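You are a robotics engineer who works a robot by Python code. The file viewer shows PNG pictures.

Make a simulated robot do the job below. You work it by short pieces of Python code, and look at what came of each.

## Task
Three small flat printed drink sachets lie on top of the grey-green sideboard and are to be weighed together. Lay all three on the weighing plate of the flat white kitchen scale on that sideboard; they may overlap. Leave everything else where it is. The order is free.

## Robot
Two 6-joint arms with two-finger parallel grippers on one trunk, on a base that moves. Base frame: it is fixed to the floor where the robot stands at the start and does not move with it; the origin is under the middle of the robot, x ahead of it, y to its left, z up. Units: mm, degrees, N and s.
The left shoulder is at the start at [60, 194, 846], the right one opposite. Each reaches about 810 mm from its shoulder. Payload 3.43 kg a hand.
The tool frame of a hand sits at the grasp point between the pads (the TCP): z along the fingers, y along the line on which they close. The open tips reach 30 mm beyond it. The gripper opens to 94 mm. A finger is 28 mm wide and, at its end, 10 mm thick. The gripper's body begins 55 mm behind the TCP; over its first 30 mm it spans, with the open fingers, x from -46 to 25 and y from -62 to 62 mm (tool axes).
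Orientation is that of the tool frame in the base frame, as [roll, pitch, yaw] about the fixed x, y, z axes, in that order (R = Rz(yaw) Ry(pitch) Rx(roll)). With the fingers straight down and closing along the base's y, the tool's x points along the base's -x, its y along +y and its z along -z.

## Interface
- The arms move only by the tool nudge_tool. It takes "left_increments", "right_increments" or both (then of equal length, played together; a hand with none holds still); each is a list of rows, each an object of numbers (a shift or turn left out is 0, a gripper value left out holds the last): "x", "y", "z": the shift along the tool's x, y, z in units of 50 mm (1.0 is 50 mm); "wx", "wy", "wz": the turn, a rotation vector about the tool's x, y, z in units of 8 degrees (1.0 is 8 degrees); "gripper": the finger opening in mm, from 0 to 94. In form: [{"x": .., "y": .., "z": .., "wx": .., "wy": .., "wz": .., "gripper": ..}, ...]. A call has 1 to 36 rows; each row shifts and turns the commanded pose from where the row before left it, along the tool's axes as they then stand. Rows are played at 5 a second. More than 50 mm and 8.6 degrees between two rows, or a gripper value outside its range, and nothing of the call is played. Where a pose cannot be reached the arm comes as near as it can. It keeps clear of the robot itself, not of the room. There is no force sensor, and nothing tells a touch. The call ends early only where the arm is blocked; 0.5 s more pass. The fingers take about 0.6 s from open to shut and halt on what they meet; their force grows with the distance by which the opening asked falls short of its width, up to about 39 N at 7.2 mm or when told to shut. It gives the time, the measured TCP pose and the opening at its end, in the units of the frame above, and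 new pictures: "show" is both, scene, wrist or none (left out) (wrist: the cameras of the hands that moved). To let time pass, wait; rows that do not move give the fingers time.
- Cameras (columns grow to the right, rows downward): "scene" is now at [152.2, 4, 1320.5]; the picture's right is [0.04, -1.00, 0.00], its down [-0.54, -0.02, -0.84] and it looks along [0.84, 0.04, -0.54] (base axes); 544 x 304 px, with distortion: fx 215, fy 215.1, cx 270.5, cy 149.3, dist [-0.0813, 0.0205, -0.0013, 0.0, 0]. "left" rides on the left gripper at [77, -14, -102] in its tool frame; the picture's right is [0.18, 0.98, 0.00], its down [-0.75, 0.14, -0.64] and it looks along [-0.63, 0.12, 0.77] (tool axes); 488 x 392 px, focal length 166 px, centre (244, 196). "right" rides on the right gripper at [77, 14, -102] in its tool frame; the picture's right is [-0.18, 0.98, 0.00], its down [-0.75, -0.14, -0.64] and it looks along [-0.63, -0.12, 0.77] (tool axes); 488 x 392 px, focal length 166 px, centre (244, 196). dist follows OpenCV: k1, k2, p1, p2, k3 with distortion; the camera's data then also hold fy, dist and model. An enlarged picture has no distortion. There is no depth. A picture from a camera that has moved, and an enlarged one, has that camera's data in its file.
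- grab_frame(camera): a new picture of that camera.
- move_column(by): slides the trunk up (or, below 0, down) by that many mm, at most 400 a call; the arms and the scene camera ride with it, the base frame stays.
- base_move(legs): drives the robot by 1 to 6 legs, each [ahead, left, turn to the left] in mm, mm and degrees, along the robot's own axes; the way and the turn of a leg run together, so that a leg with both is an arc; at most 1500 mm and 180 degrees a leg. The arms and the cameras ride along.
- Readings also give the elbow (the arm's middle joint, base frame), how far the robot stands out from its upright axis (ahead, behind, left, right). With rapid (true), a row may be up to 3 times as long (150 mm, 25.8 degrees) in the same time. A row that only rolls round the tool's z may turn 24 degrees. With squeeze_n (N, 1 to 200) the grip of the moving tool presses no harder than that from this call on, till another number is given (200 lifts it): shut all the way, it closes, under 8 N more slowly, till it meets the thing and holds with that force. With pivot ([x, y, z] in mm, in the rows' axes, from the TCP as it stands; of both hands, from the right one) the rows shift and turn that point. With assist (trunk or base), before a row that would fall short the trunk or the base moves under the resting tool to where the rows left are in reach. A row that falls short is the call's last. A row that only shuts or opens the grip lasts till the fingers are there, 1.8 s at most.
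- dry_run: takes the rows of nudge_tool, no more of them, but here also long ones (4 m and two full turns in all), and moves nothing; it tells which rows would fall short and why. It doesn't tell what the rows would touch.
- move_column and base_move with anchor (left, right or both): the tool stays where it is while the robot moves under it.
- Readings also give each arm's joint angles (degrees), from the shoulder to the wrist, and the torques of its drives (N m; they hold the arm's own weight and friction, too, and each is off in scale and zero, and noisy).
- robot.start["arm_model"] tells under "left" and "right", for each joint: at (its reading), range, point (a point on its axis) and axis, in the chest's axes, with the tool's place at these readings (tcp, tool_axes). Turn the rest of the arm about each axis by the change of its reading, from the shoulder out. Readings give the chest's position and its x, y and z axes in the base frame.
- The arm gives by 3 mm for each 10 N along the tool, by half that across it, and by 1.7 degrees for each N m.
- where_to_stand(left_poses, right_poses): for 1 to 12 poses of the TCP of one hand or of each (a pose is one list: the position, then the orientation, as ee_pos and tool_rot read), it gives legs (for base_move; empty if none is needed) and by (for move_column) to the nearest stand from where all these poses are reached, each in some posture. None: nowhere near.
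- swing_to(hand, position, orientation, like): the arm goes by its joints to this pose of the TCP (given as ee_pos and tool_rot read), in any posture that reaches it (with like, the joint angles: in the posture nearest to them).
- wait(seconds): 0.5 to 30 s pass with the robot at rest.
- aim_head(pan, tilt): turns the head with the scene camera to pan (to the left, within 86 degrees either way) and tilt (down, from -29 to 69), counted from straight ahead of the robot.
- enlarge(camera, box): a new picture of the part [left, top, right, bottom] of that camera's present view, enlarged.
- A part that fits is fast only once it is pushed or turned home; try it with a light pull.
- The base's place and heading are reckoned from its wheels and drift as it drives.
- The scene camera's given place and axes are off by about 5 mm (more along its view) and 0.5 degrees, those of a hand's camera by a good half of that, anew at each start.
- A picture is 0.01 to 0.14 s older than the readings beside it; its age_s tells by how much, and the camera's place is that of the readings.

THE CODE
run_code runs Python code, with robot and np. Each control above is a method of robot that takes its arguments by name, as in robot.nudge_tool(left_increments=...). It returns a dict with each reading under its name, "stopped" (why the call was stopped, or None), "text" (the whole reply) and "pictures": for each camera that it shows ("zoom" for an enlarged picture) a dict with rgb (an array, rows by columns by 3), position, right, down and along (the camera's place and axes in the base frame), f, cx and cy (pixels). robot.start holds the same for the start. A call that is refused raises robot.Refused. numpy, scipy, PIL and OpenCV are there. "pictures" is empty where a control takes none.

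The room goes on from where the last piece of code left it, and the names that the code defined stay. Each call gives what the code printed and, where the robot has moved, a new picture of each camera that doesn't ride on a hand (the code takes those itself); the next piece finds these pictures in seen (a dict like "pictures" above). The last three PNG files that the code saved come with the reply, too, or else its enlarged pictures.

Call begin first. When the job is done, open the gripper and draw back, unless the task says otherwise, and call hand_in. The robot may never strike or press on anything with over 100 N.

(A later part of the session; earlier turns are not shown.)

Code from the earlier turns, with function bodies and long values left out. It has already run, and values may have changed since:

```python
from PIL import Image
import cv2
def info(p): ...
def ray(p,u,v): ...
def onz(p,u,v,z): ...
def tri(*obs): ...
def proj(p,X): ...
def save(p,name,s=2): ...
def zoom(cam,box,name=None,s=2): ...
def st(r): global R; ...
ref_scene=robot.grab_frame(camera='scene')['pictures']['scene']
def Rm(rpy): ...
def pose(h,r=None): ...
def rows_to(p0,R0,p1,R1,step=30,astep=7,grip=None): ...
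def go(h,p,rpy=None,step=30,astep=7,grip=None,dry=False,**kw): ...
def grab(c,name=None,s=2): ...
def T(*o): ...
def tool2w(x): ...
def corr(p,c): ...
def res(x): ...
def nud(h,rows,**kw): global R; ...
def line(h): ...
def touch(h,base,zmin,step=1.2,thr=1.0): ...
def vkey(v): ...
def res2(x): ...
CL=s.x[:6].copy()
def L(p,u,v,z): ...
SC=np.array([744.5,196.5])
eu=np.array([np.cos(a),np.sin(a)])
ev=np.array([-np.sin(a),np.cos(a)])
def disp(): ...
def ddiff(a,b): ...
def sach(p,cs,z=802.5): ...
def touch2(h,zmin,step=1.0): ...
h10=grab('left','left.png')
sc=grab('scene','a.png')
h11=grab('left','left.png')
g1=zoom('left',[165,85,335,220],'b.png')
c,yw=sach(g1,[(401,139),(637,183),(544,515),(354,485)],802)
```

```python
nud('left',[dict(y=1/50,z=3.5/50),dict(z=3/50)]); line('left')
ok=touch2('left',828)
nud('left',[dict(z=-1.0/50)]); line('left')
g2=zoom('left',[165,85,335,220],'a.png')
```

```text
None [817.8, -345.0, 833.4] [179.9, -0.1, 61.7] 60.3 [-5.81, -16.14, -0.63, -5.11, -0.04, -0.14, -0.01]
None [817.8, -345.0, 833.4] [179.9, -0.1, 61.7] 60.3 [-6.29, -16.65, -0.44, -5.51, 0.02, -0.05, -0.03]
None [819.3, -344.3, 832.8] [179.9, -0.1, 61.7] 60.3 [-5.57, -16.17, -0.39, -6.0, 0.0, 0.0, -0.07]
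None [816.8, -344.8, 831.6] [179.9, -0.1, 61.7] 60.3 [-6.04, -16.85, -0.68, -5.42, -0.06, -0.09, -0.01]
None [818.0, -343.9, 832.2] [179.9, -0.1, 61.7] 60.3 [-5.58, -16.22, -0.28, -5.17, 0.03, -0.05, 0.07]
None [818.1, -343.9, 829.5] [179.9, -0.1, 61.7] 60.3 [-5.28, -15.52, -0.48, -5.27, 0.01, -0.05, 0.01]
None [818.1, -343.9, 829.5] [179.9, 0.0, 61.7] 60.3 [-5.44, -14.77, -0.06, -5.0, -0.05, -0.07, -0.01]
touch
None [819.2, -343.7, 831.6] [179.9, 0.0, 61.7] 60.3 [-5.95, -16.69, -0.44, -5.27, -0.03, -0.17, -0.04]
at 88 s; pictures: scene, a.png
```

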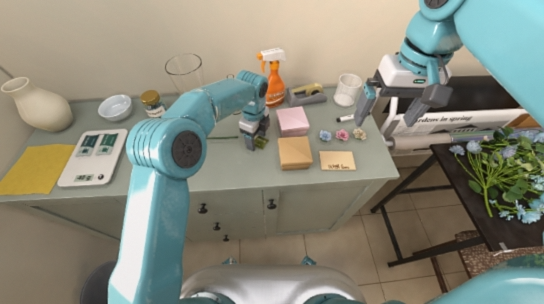

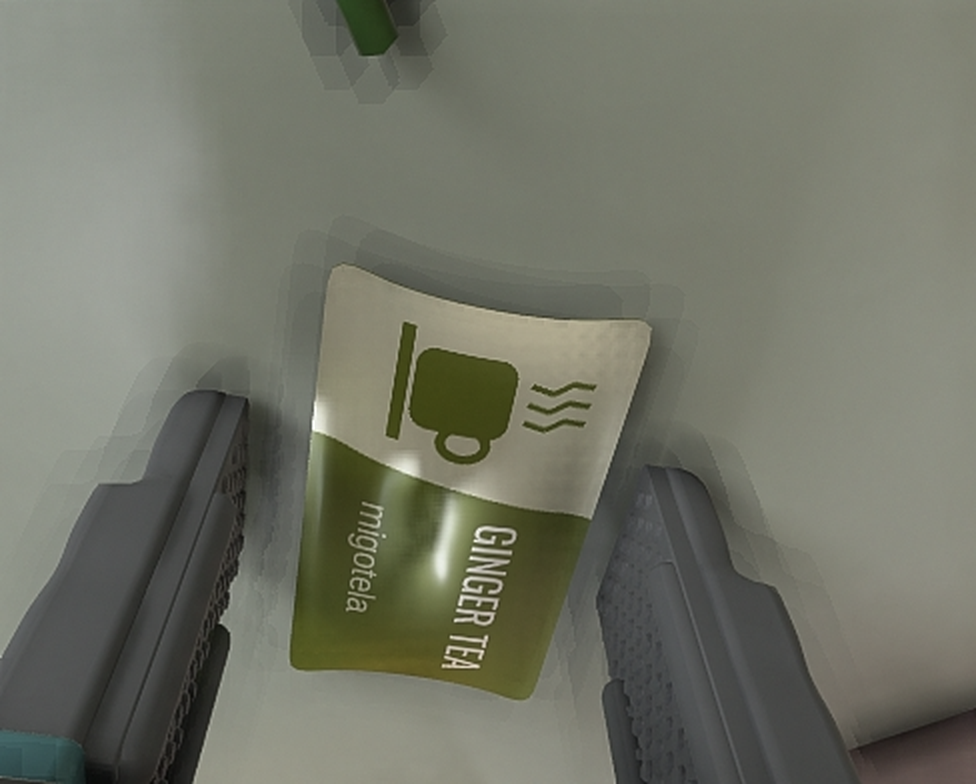

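```python
nud('left',[dict(z=0.3/50)]); line('left')
nud('left',[dict(gripper=0)],squeeze_n=8); nud('left',[dict(),dict()]); line('left')
g2=zoom('left',[165,85,335,220],'a.png')
if R['left_width']>35:
    nud('left',[dict(z=-5/50)]*4); line('left')
g2=zoom('left',[165,85,335,220],'b.png')
```

```text
None [819.2, -343.6, 831.6] [179.9, -0.1, 61.7] 60.3 [-5.88, -16.09, -0.62, -5.64, 0.02, -0.08, 0.06]
None [818.7, -343.7, 831.6] [179.9, 0.0, 61.7] 45.6 [-5.62, -14.84, -0.29, -4.54, 0.03, -0.06, 0.0]
None [818.6, -343.0, 849.2] [179.8, 0.0, 61.7] 45.6 [-5.76, -16.08, -0.53, -5.36, 0.01, -0.01, -0.06]
at 92 s; pictures: scene, a.png, b.png
```

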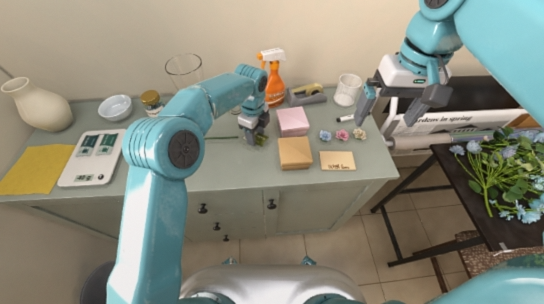

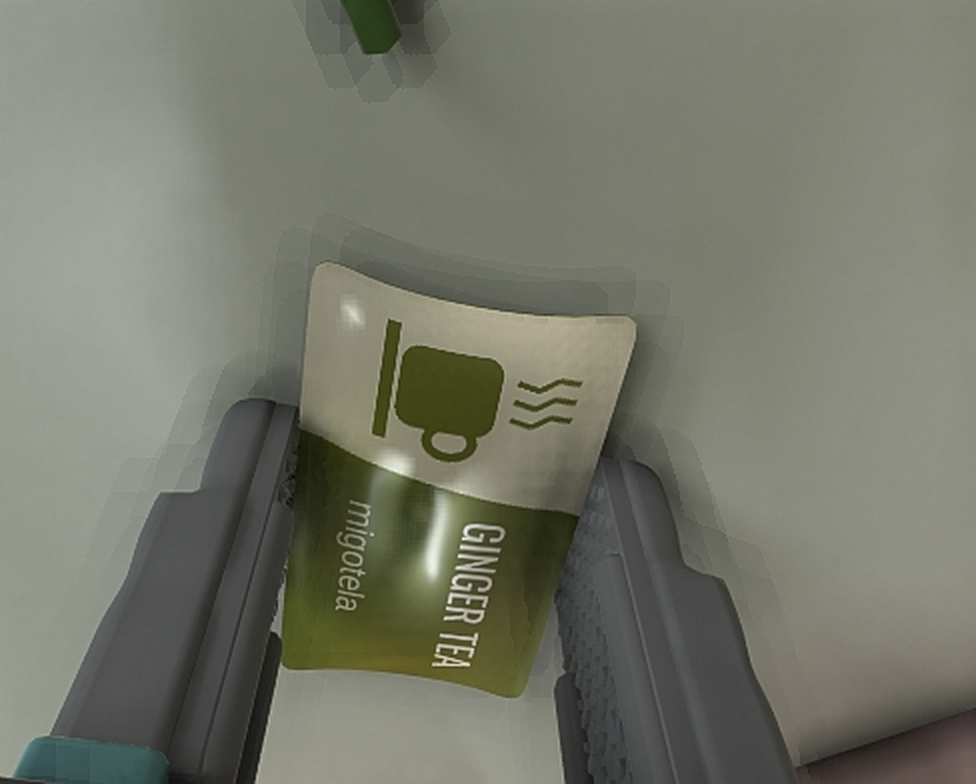

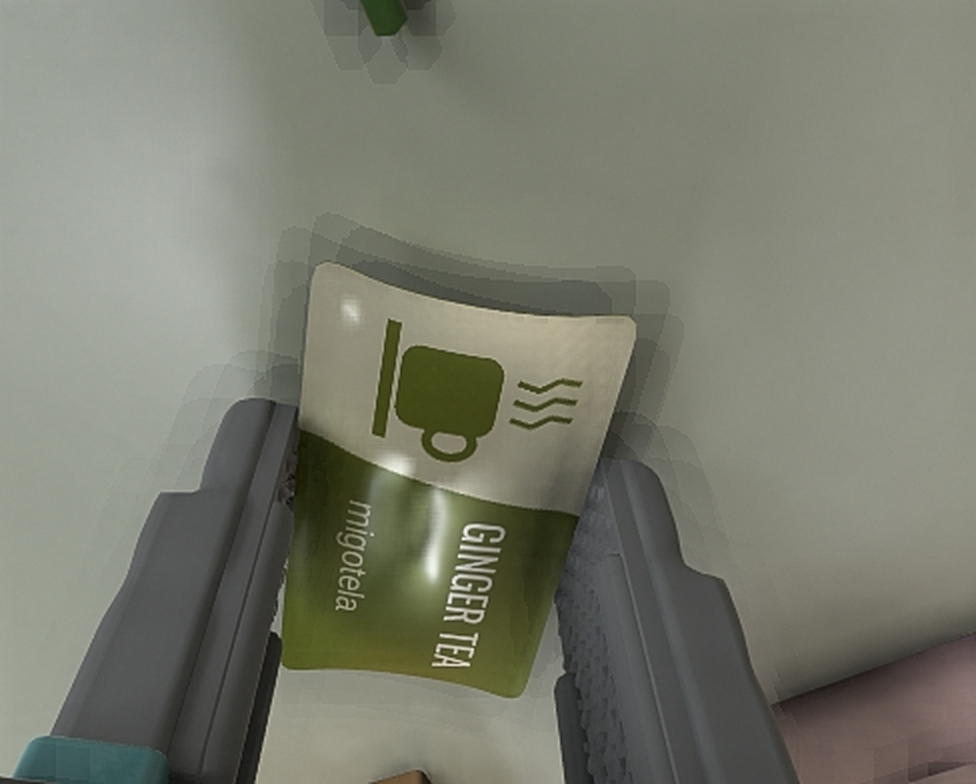

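```python
go('left',[812,-343,900],[180,0,61.7],step=12)
go('left',[715,-300,915],[180,0,90],step=15,astep=5)
st(robot.base_move(legs=[[-20,260,0]]))
h13=grab('left','left.png')
```

```text
left stopped None [812.9, -345.3, 902.0] [-179.9, 0.2, 61.5] 45.6 q [-20.4, 52.4, 0.0, 58.2, -19.0, 77.6, -92.2] tau [-5.35, -15.11, -0.44, -5.84, 0.08, 0.06, -0.05] chest [238.5, -391.2, 947.0]
left stopped None [714.3, -299.0, 912.9] [179.8, -0.1, 90.1] 45.6 q [-20.5, 30.1, 0.0, 94.4, -21.1, 64.3, -58.6] tau [-5.15, -11.42, -0.23, -5.55, 0.09, 0.08, 0.02] chest [238.8, -391.3, 947.0]
stopped None t 99.5 base [222.8, -131.4, -0.2] chest [221.7, -127.7, 945.8]
  left [694.7, -36.7, 913.1] [179.9, -0.1, 90.0] 45.6 [-20.5, 30.1, 0.0, 94.4, -21.1, 64.3, -58.6]
  right [645.8, -356.9, 1102.6] [179.9, 0.1, 179.7] 94.2 [-14.3, 11.7, 0.0, 76.1, -19.5, 97.0, 12.7]
at 99 s; pictures: scene, left.png
```

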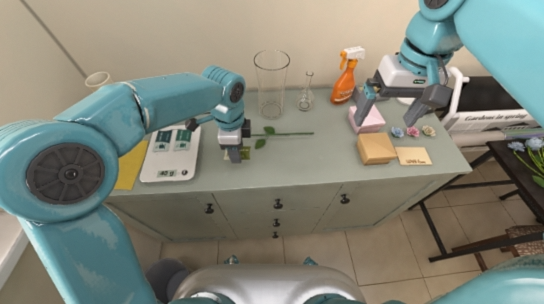

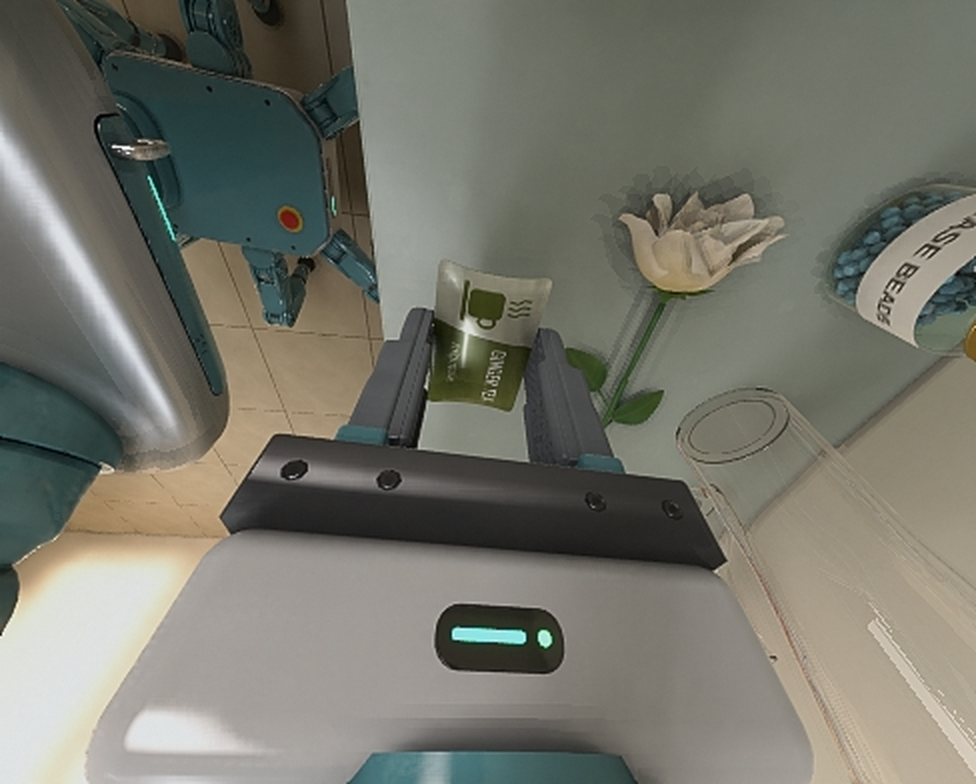

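```python
t=SC-41*eu; print(t)
go('left',[*t,905],[180,0,95.1],step=20)
go('left',[*t,862],[180,0,95.1],step=8)
h14=grab('left','left.png')
zs6=zoom('scene',[120,105,240,195],'a.png')
```

```text
[703.7 192.9]
left stopped None [705.7, 192.8, 904.9] [179.9, -0.2, 95.1] 45.6 q [8.6, 22.8, 0.0, 91.3, -22.3, 64.5, -83.7] tau [-3.69, -12.64, -0.51, -5.46, 0.03, -0.04, -0.02] chest [222.0, -128.1, 945.8]
left stopped None [703.0, 193.2, 862.1] [-179.9, 0.2, 95.3] 45.6 q [10.9, 25.4, 0.0, 95.2, -23.1, 57.7, -83.3] tau [-3.85, -12.46, -0.43, -4.54, -0.03, -0.09, 0.03] chest [222.0, -128.0, 945.8]
at 104 s; pictures: scene, left.png, a.png
```

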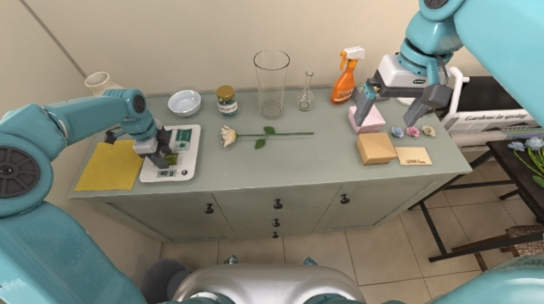

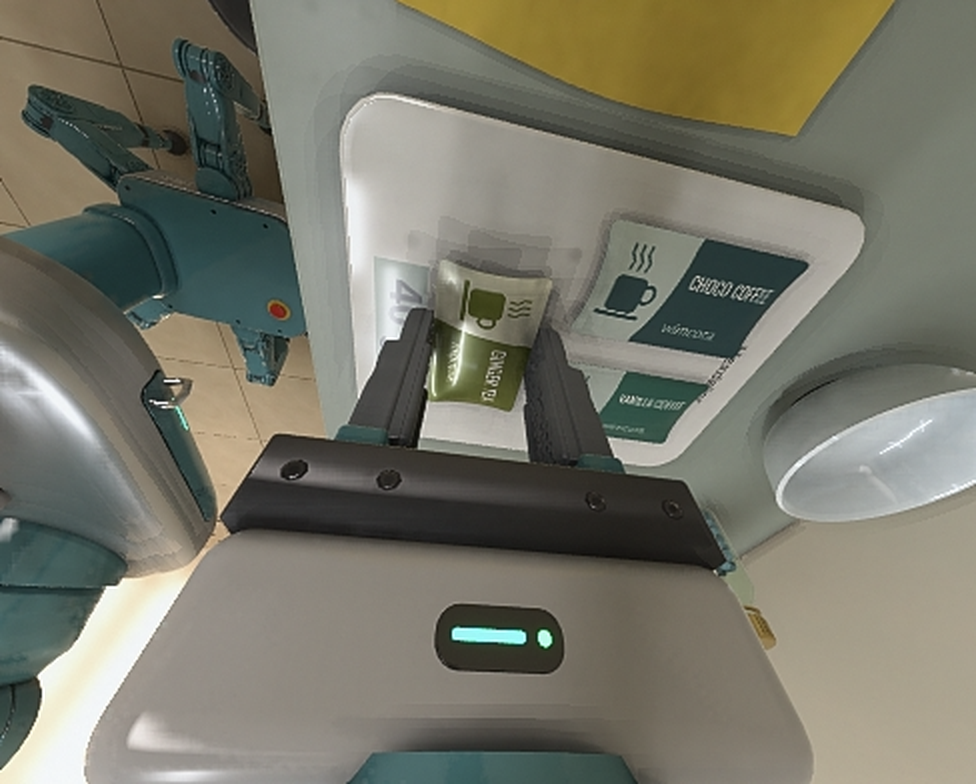

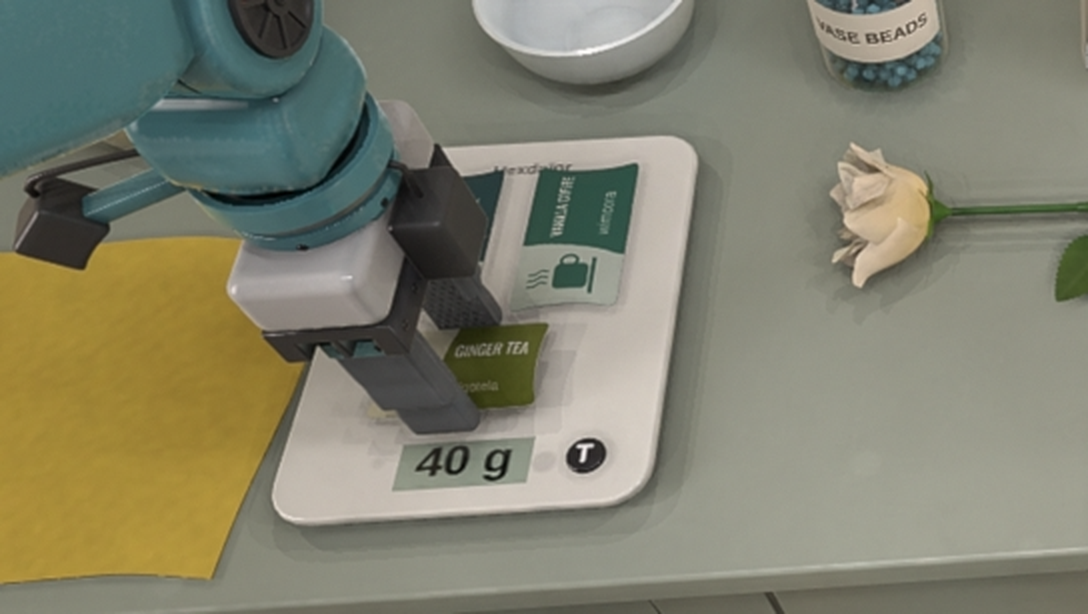

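```python
p0,R0=pose('left')
for n,(u,v,z) in dict(choco1=(613,219,820.5),choco2=(572,327,820.5),van=(570,361,820.5),disp=(432,262,818),).items():
    X=L(h14,u,v,z); print(n,X,'u,v rel TCP',(X[:2]-p0[:2])@eu,(X[:2]-p0[:2])@ev)
```

```text
choco1 [740.5 257.8 820.5] u,v rel TCP 43.12166708661162 61.02123535278161
choco2 [745.4 209.3 820.5] u,v rel TCP 43.63284889705906 12.220048694904778
van [753.  190.4 820.5] u,v rel TCP 49.5237660318296 -7.217620597646079
disp [674.  220.9 818. ] u,v rel TCP -26.472872399607486 30.153257238658146
at 104 s; pictures: none, as the robot has not moved
```

```python
nud('left',[dict(y=2/50,z=4/50),dict(z=4/50),dict(z=3/50)]); line('left')
def disp(): return zoom('scene',[152,167,192,183])['rgb']
d0=disp(); ims=[d0]
for i in range(5):
    nud('left',[dict(z=1.0/50),dict()]); line('left')
    d=disp(); ims.append(d); n=ddiff(d,d0); print(n)
    if n>1200 or R['left_ee_pos'][2]<847.2: break
Image.fromarray(np.vstack([im[::2,::2] for im in ims])).save('b.png')
h8=grab('left','left.png')
```

```text
None [704.4, 193.2, 850.4] [-179.9, 0.2, 95.3] 45.6 [-3.97, -12.69, -0.74, -4.58, 0.0, -0.06, 0.02]
None [704.3, 193.2, 850.5] [-179.9, 0.2, 95.3] 45.6 [-4.26, -13.07, -0.43, -4.8, 0.04, 0.02, -0.02]
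0
None [704.4, 192.2, 849.2] [-179.9, 0.2, 95.3] 45.6 [-4.12, -12.67, -0.51, -5.33, 0.01, -0.08, 0.02]
0
None [704.5, 192.6, 848.3] [-179.9, 0.2, 95.3] 45.6 [-4.26, -12.72, -0.53, -4.78, -0.01, -0.13, 0.01]
84
None [704.6, 190.7, 847.2] [-179.9, 0.2, 95.3] 45.6 [-3.44, -12.97, -0.44, -5.24, 0.13, 0.05, -0.04]
2110
at 107 s; pictures: scene, b.png, left.png
```

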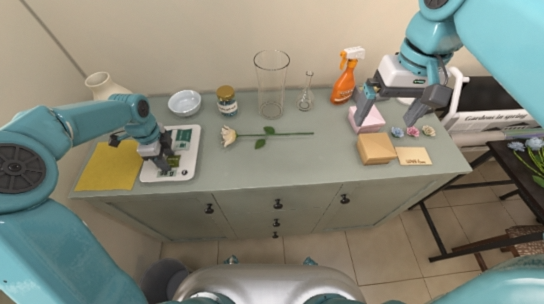

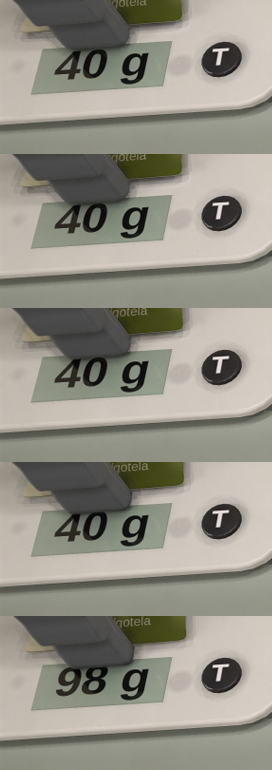

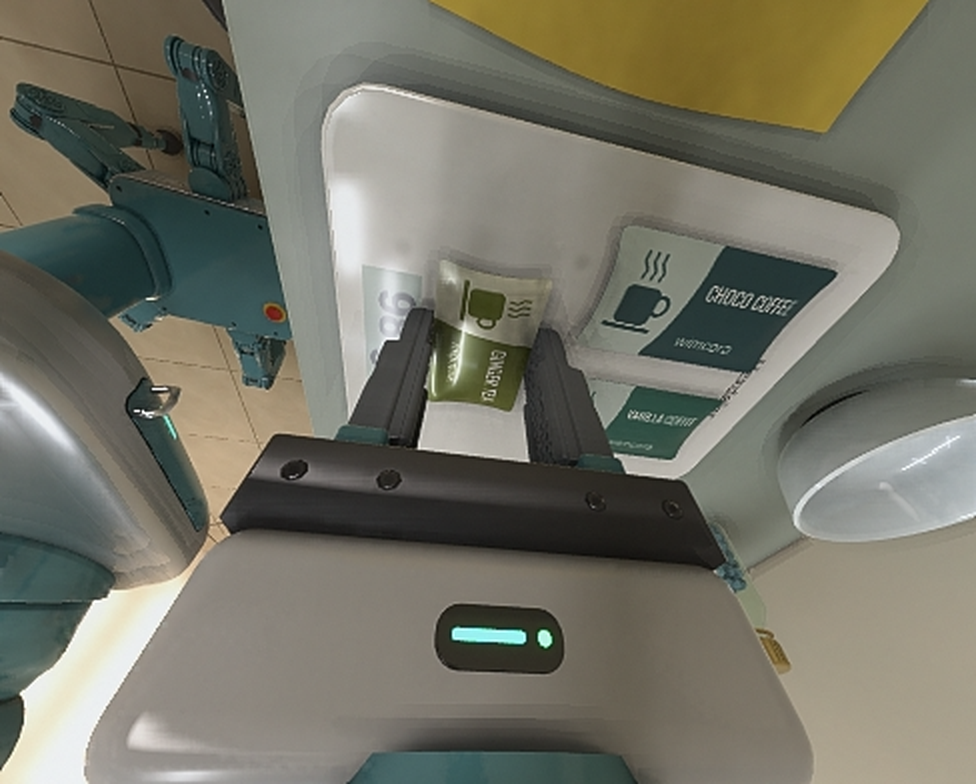

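```python
nud('left',[dict(z=-0.8/50)]); 
nud('left',[dict(gripper=53),dict()]); line('left')
nud('left',[dict(z=-5/50),dict(z=-10/50),dict(z=-20/50),dict(z=-30/50),dict(z=-35/50)]); line('left')
go('left',[700,160,980],[180,0,140],grip=94)
h15=grab('left','left.png')
go('left',[622,-25,1150],[180,0,180])
st(robot.wait(seconds=2))
zs6=zoom('scene',[120,105,240,195],'a.png')
fin=grab('scene')
Image.fromarray(np.vstack([cv2.resize(x['rgb'][40:220,60:480],None,fx=2.5,fy=2.5,interpolation=cv2.INTER_CUBIC) for x in (ref_scene,fin)])).save('b.png')
```

```text
None [704.3, 193.4, 848.3] [-179.9, 0.2, 95.3] 53.3 [-4.57, -12.74, -0.68, -4.82, -0.01, -0.03, -0.04]
None [703.7, 192.5, 951.9] [-180.0, 0.3, 95.1] 53.3 [-3.73, -11.48, -0.42, -5.75, 0.03, 0.05, -0.08]
left stopped None [699.8, 160.5, 977.1] [180.0, -0.4, 140.0] 93.1 q [1.3, 19.3, 0.0, 84.9, -20.9, 76.4, -36.0] tau [-4.05, -11.41, -0.44, -5.24, 0.07, -0.08, -0.05] chest [222.0, -127.8, 945.8]
left stopped None [622.7, -23.9, 1150.9] [-179.7, 0.3, 179.7] 93.1 q [-33.1, 17.6, 0.0, 66.8, -17.3, 105.8, 29.8] tau [-2.49, -8.3, -0.66, -5.17, 0.13, -0.11, -0.03] chest [222.2, -128.0, 945.8]
stopped None t 116.3 base [222.8, -131.4, -0.2] chest [222.0, -127.9, 945.8]
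  left [623.0, -23.0, 1150.9] [-179.7, 0.3, 179.7] 93.1 [-33.2, 17.6, 0.0, 66.7, -17.2, 105.8, 29.8]
  right [646.3, -355.9, 1101.5] [179.9, 0.1, 179.7] 94.2 [-14.3, 11.7, 0.0, 76.1, -19.5, 97.0, 12.7]
at 116 s; pictures: scene, left.png, a.png, b.png
```

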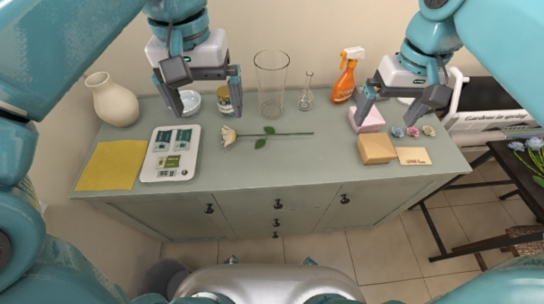

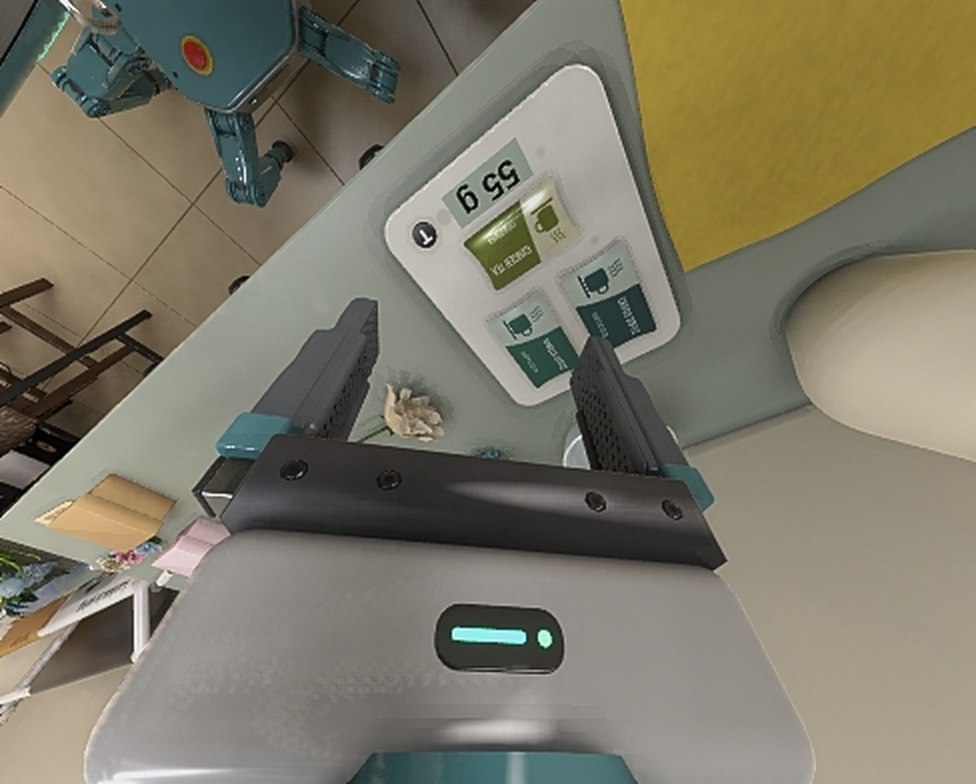

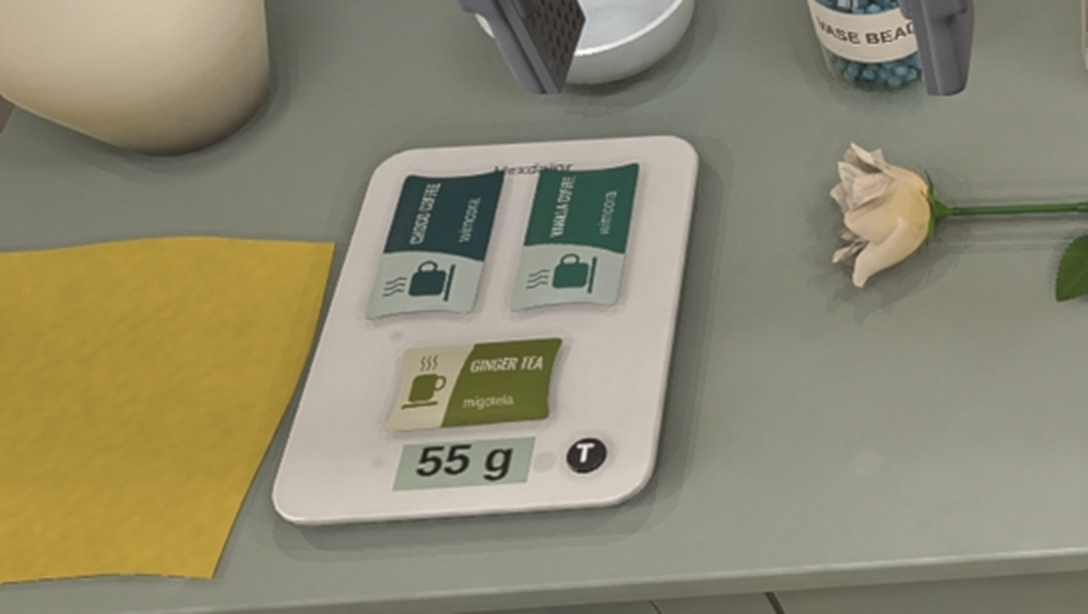

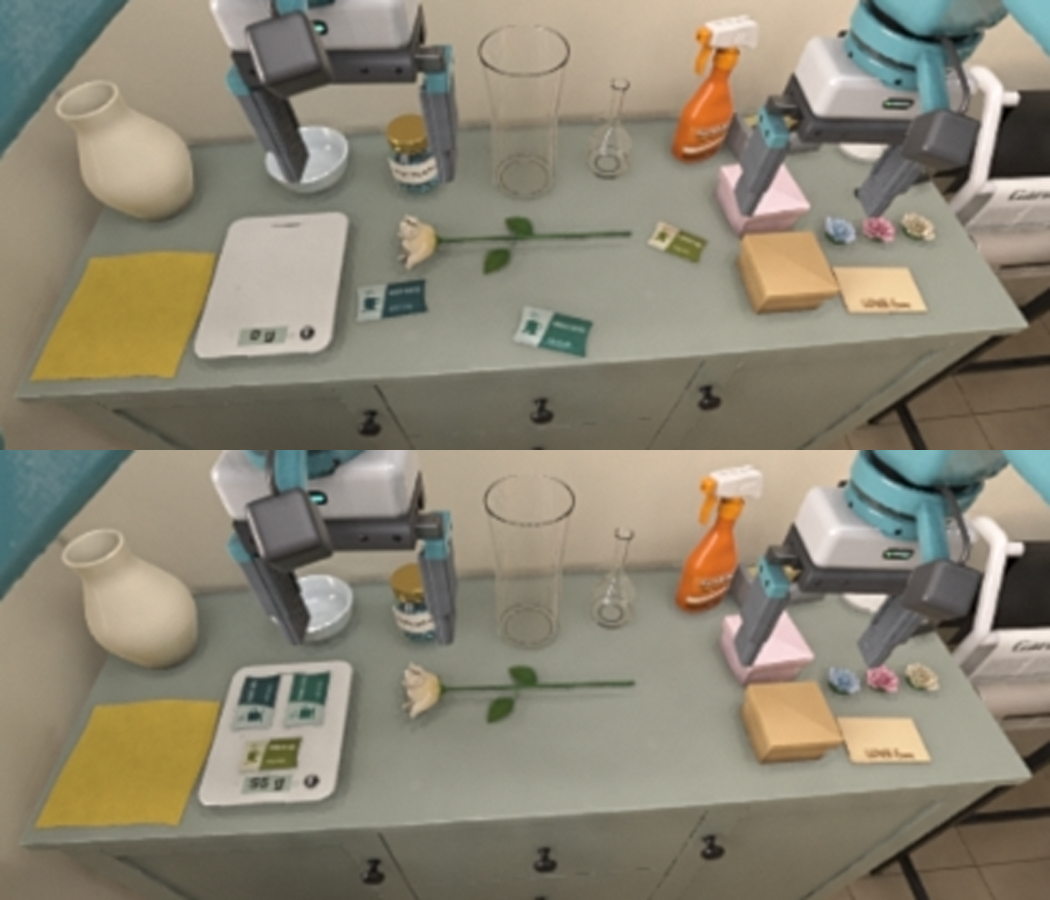

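Request:
hand_in()

```text
Handed in.
```

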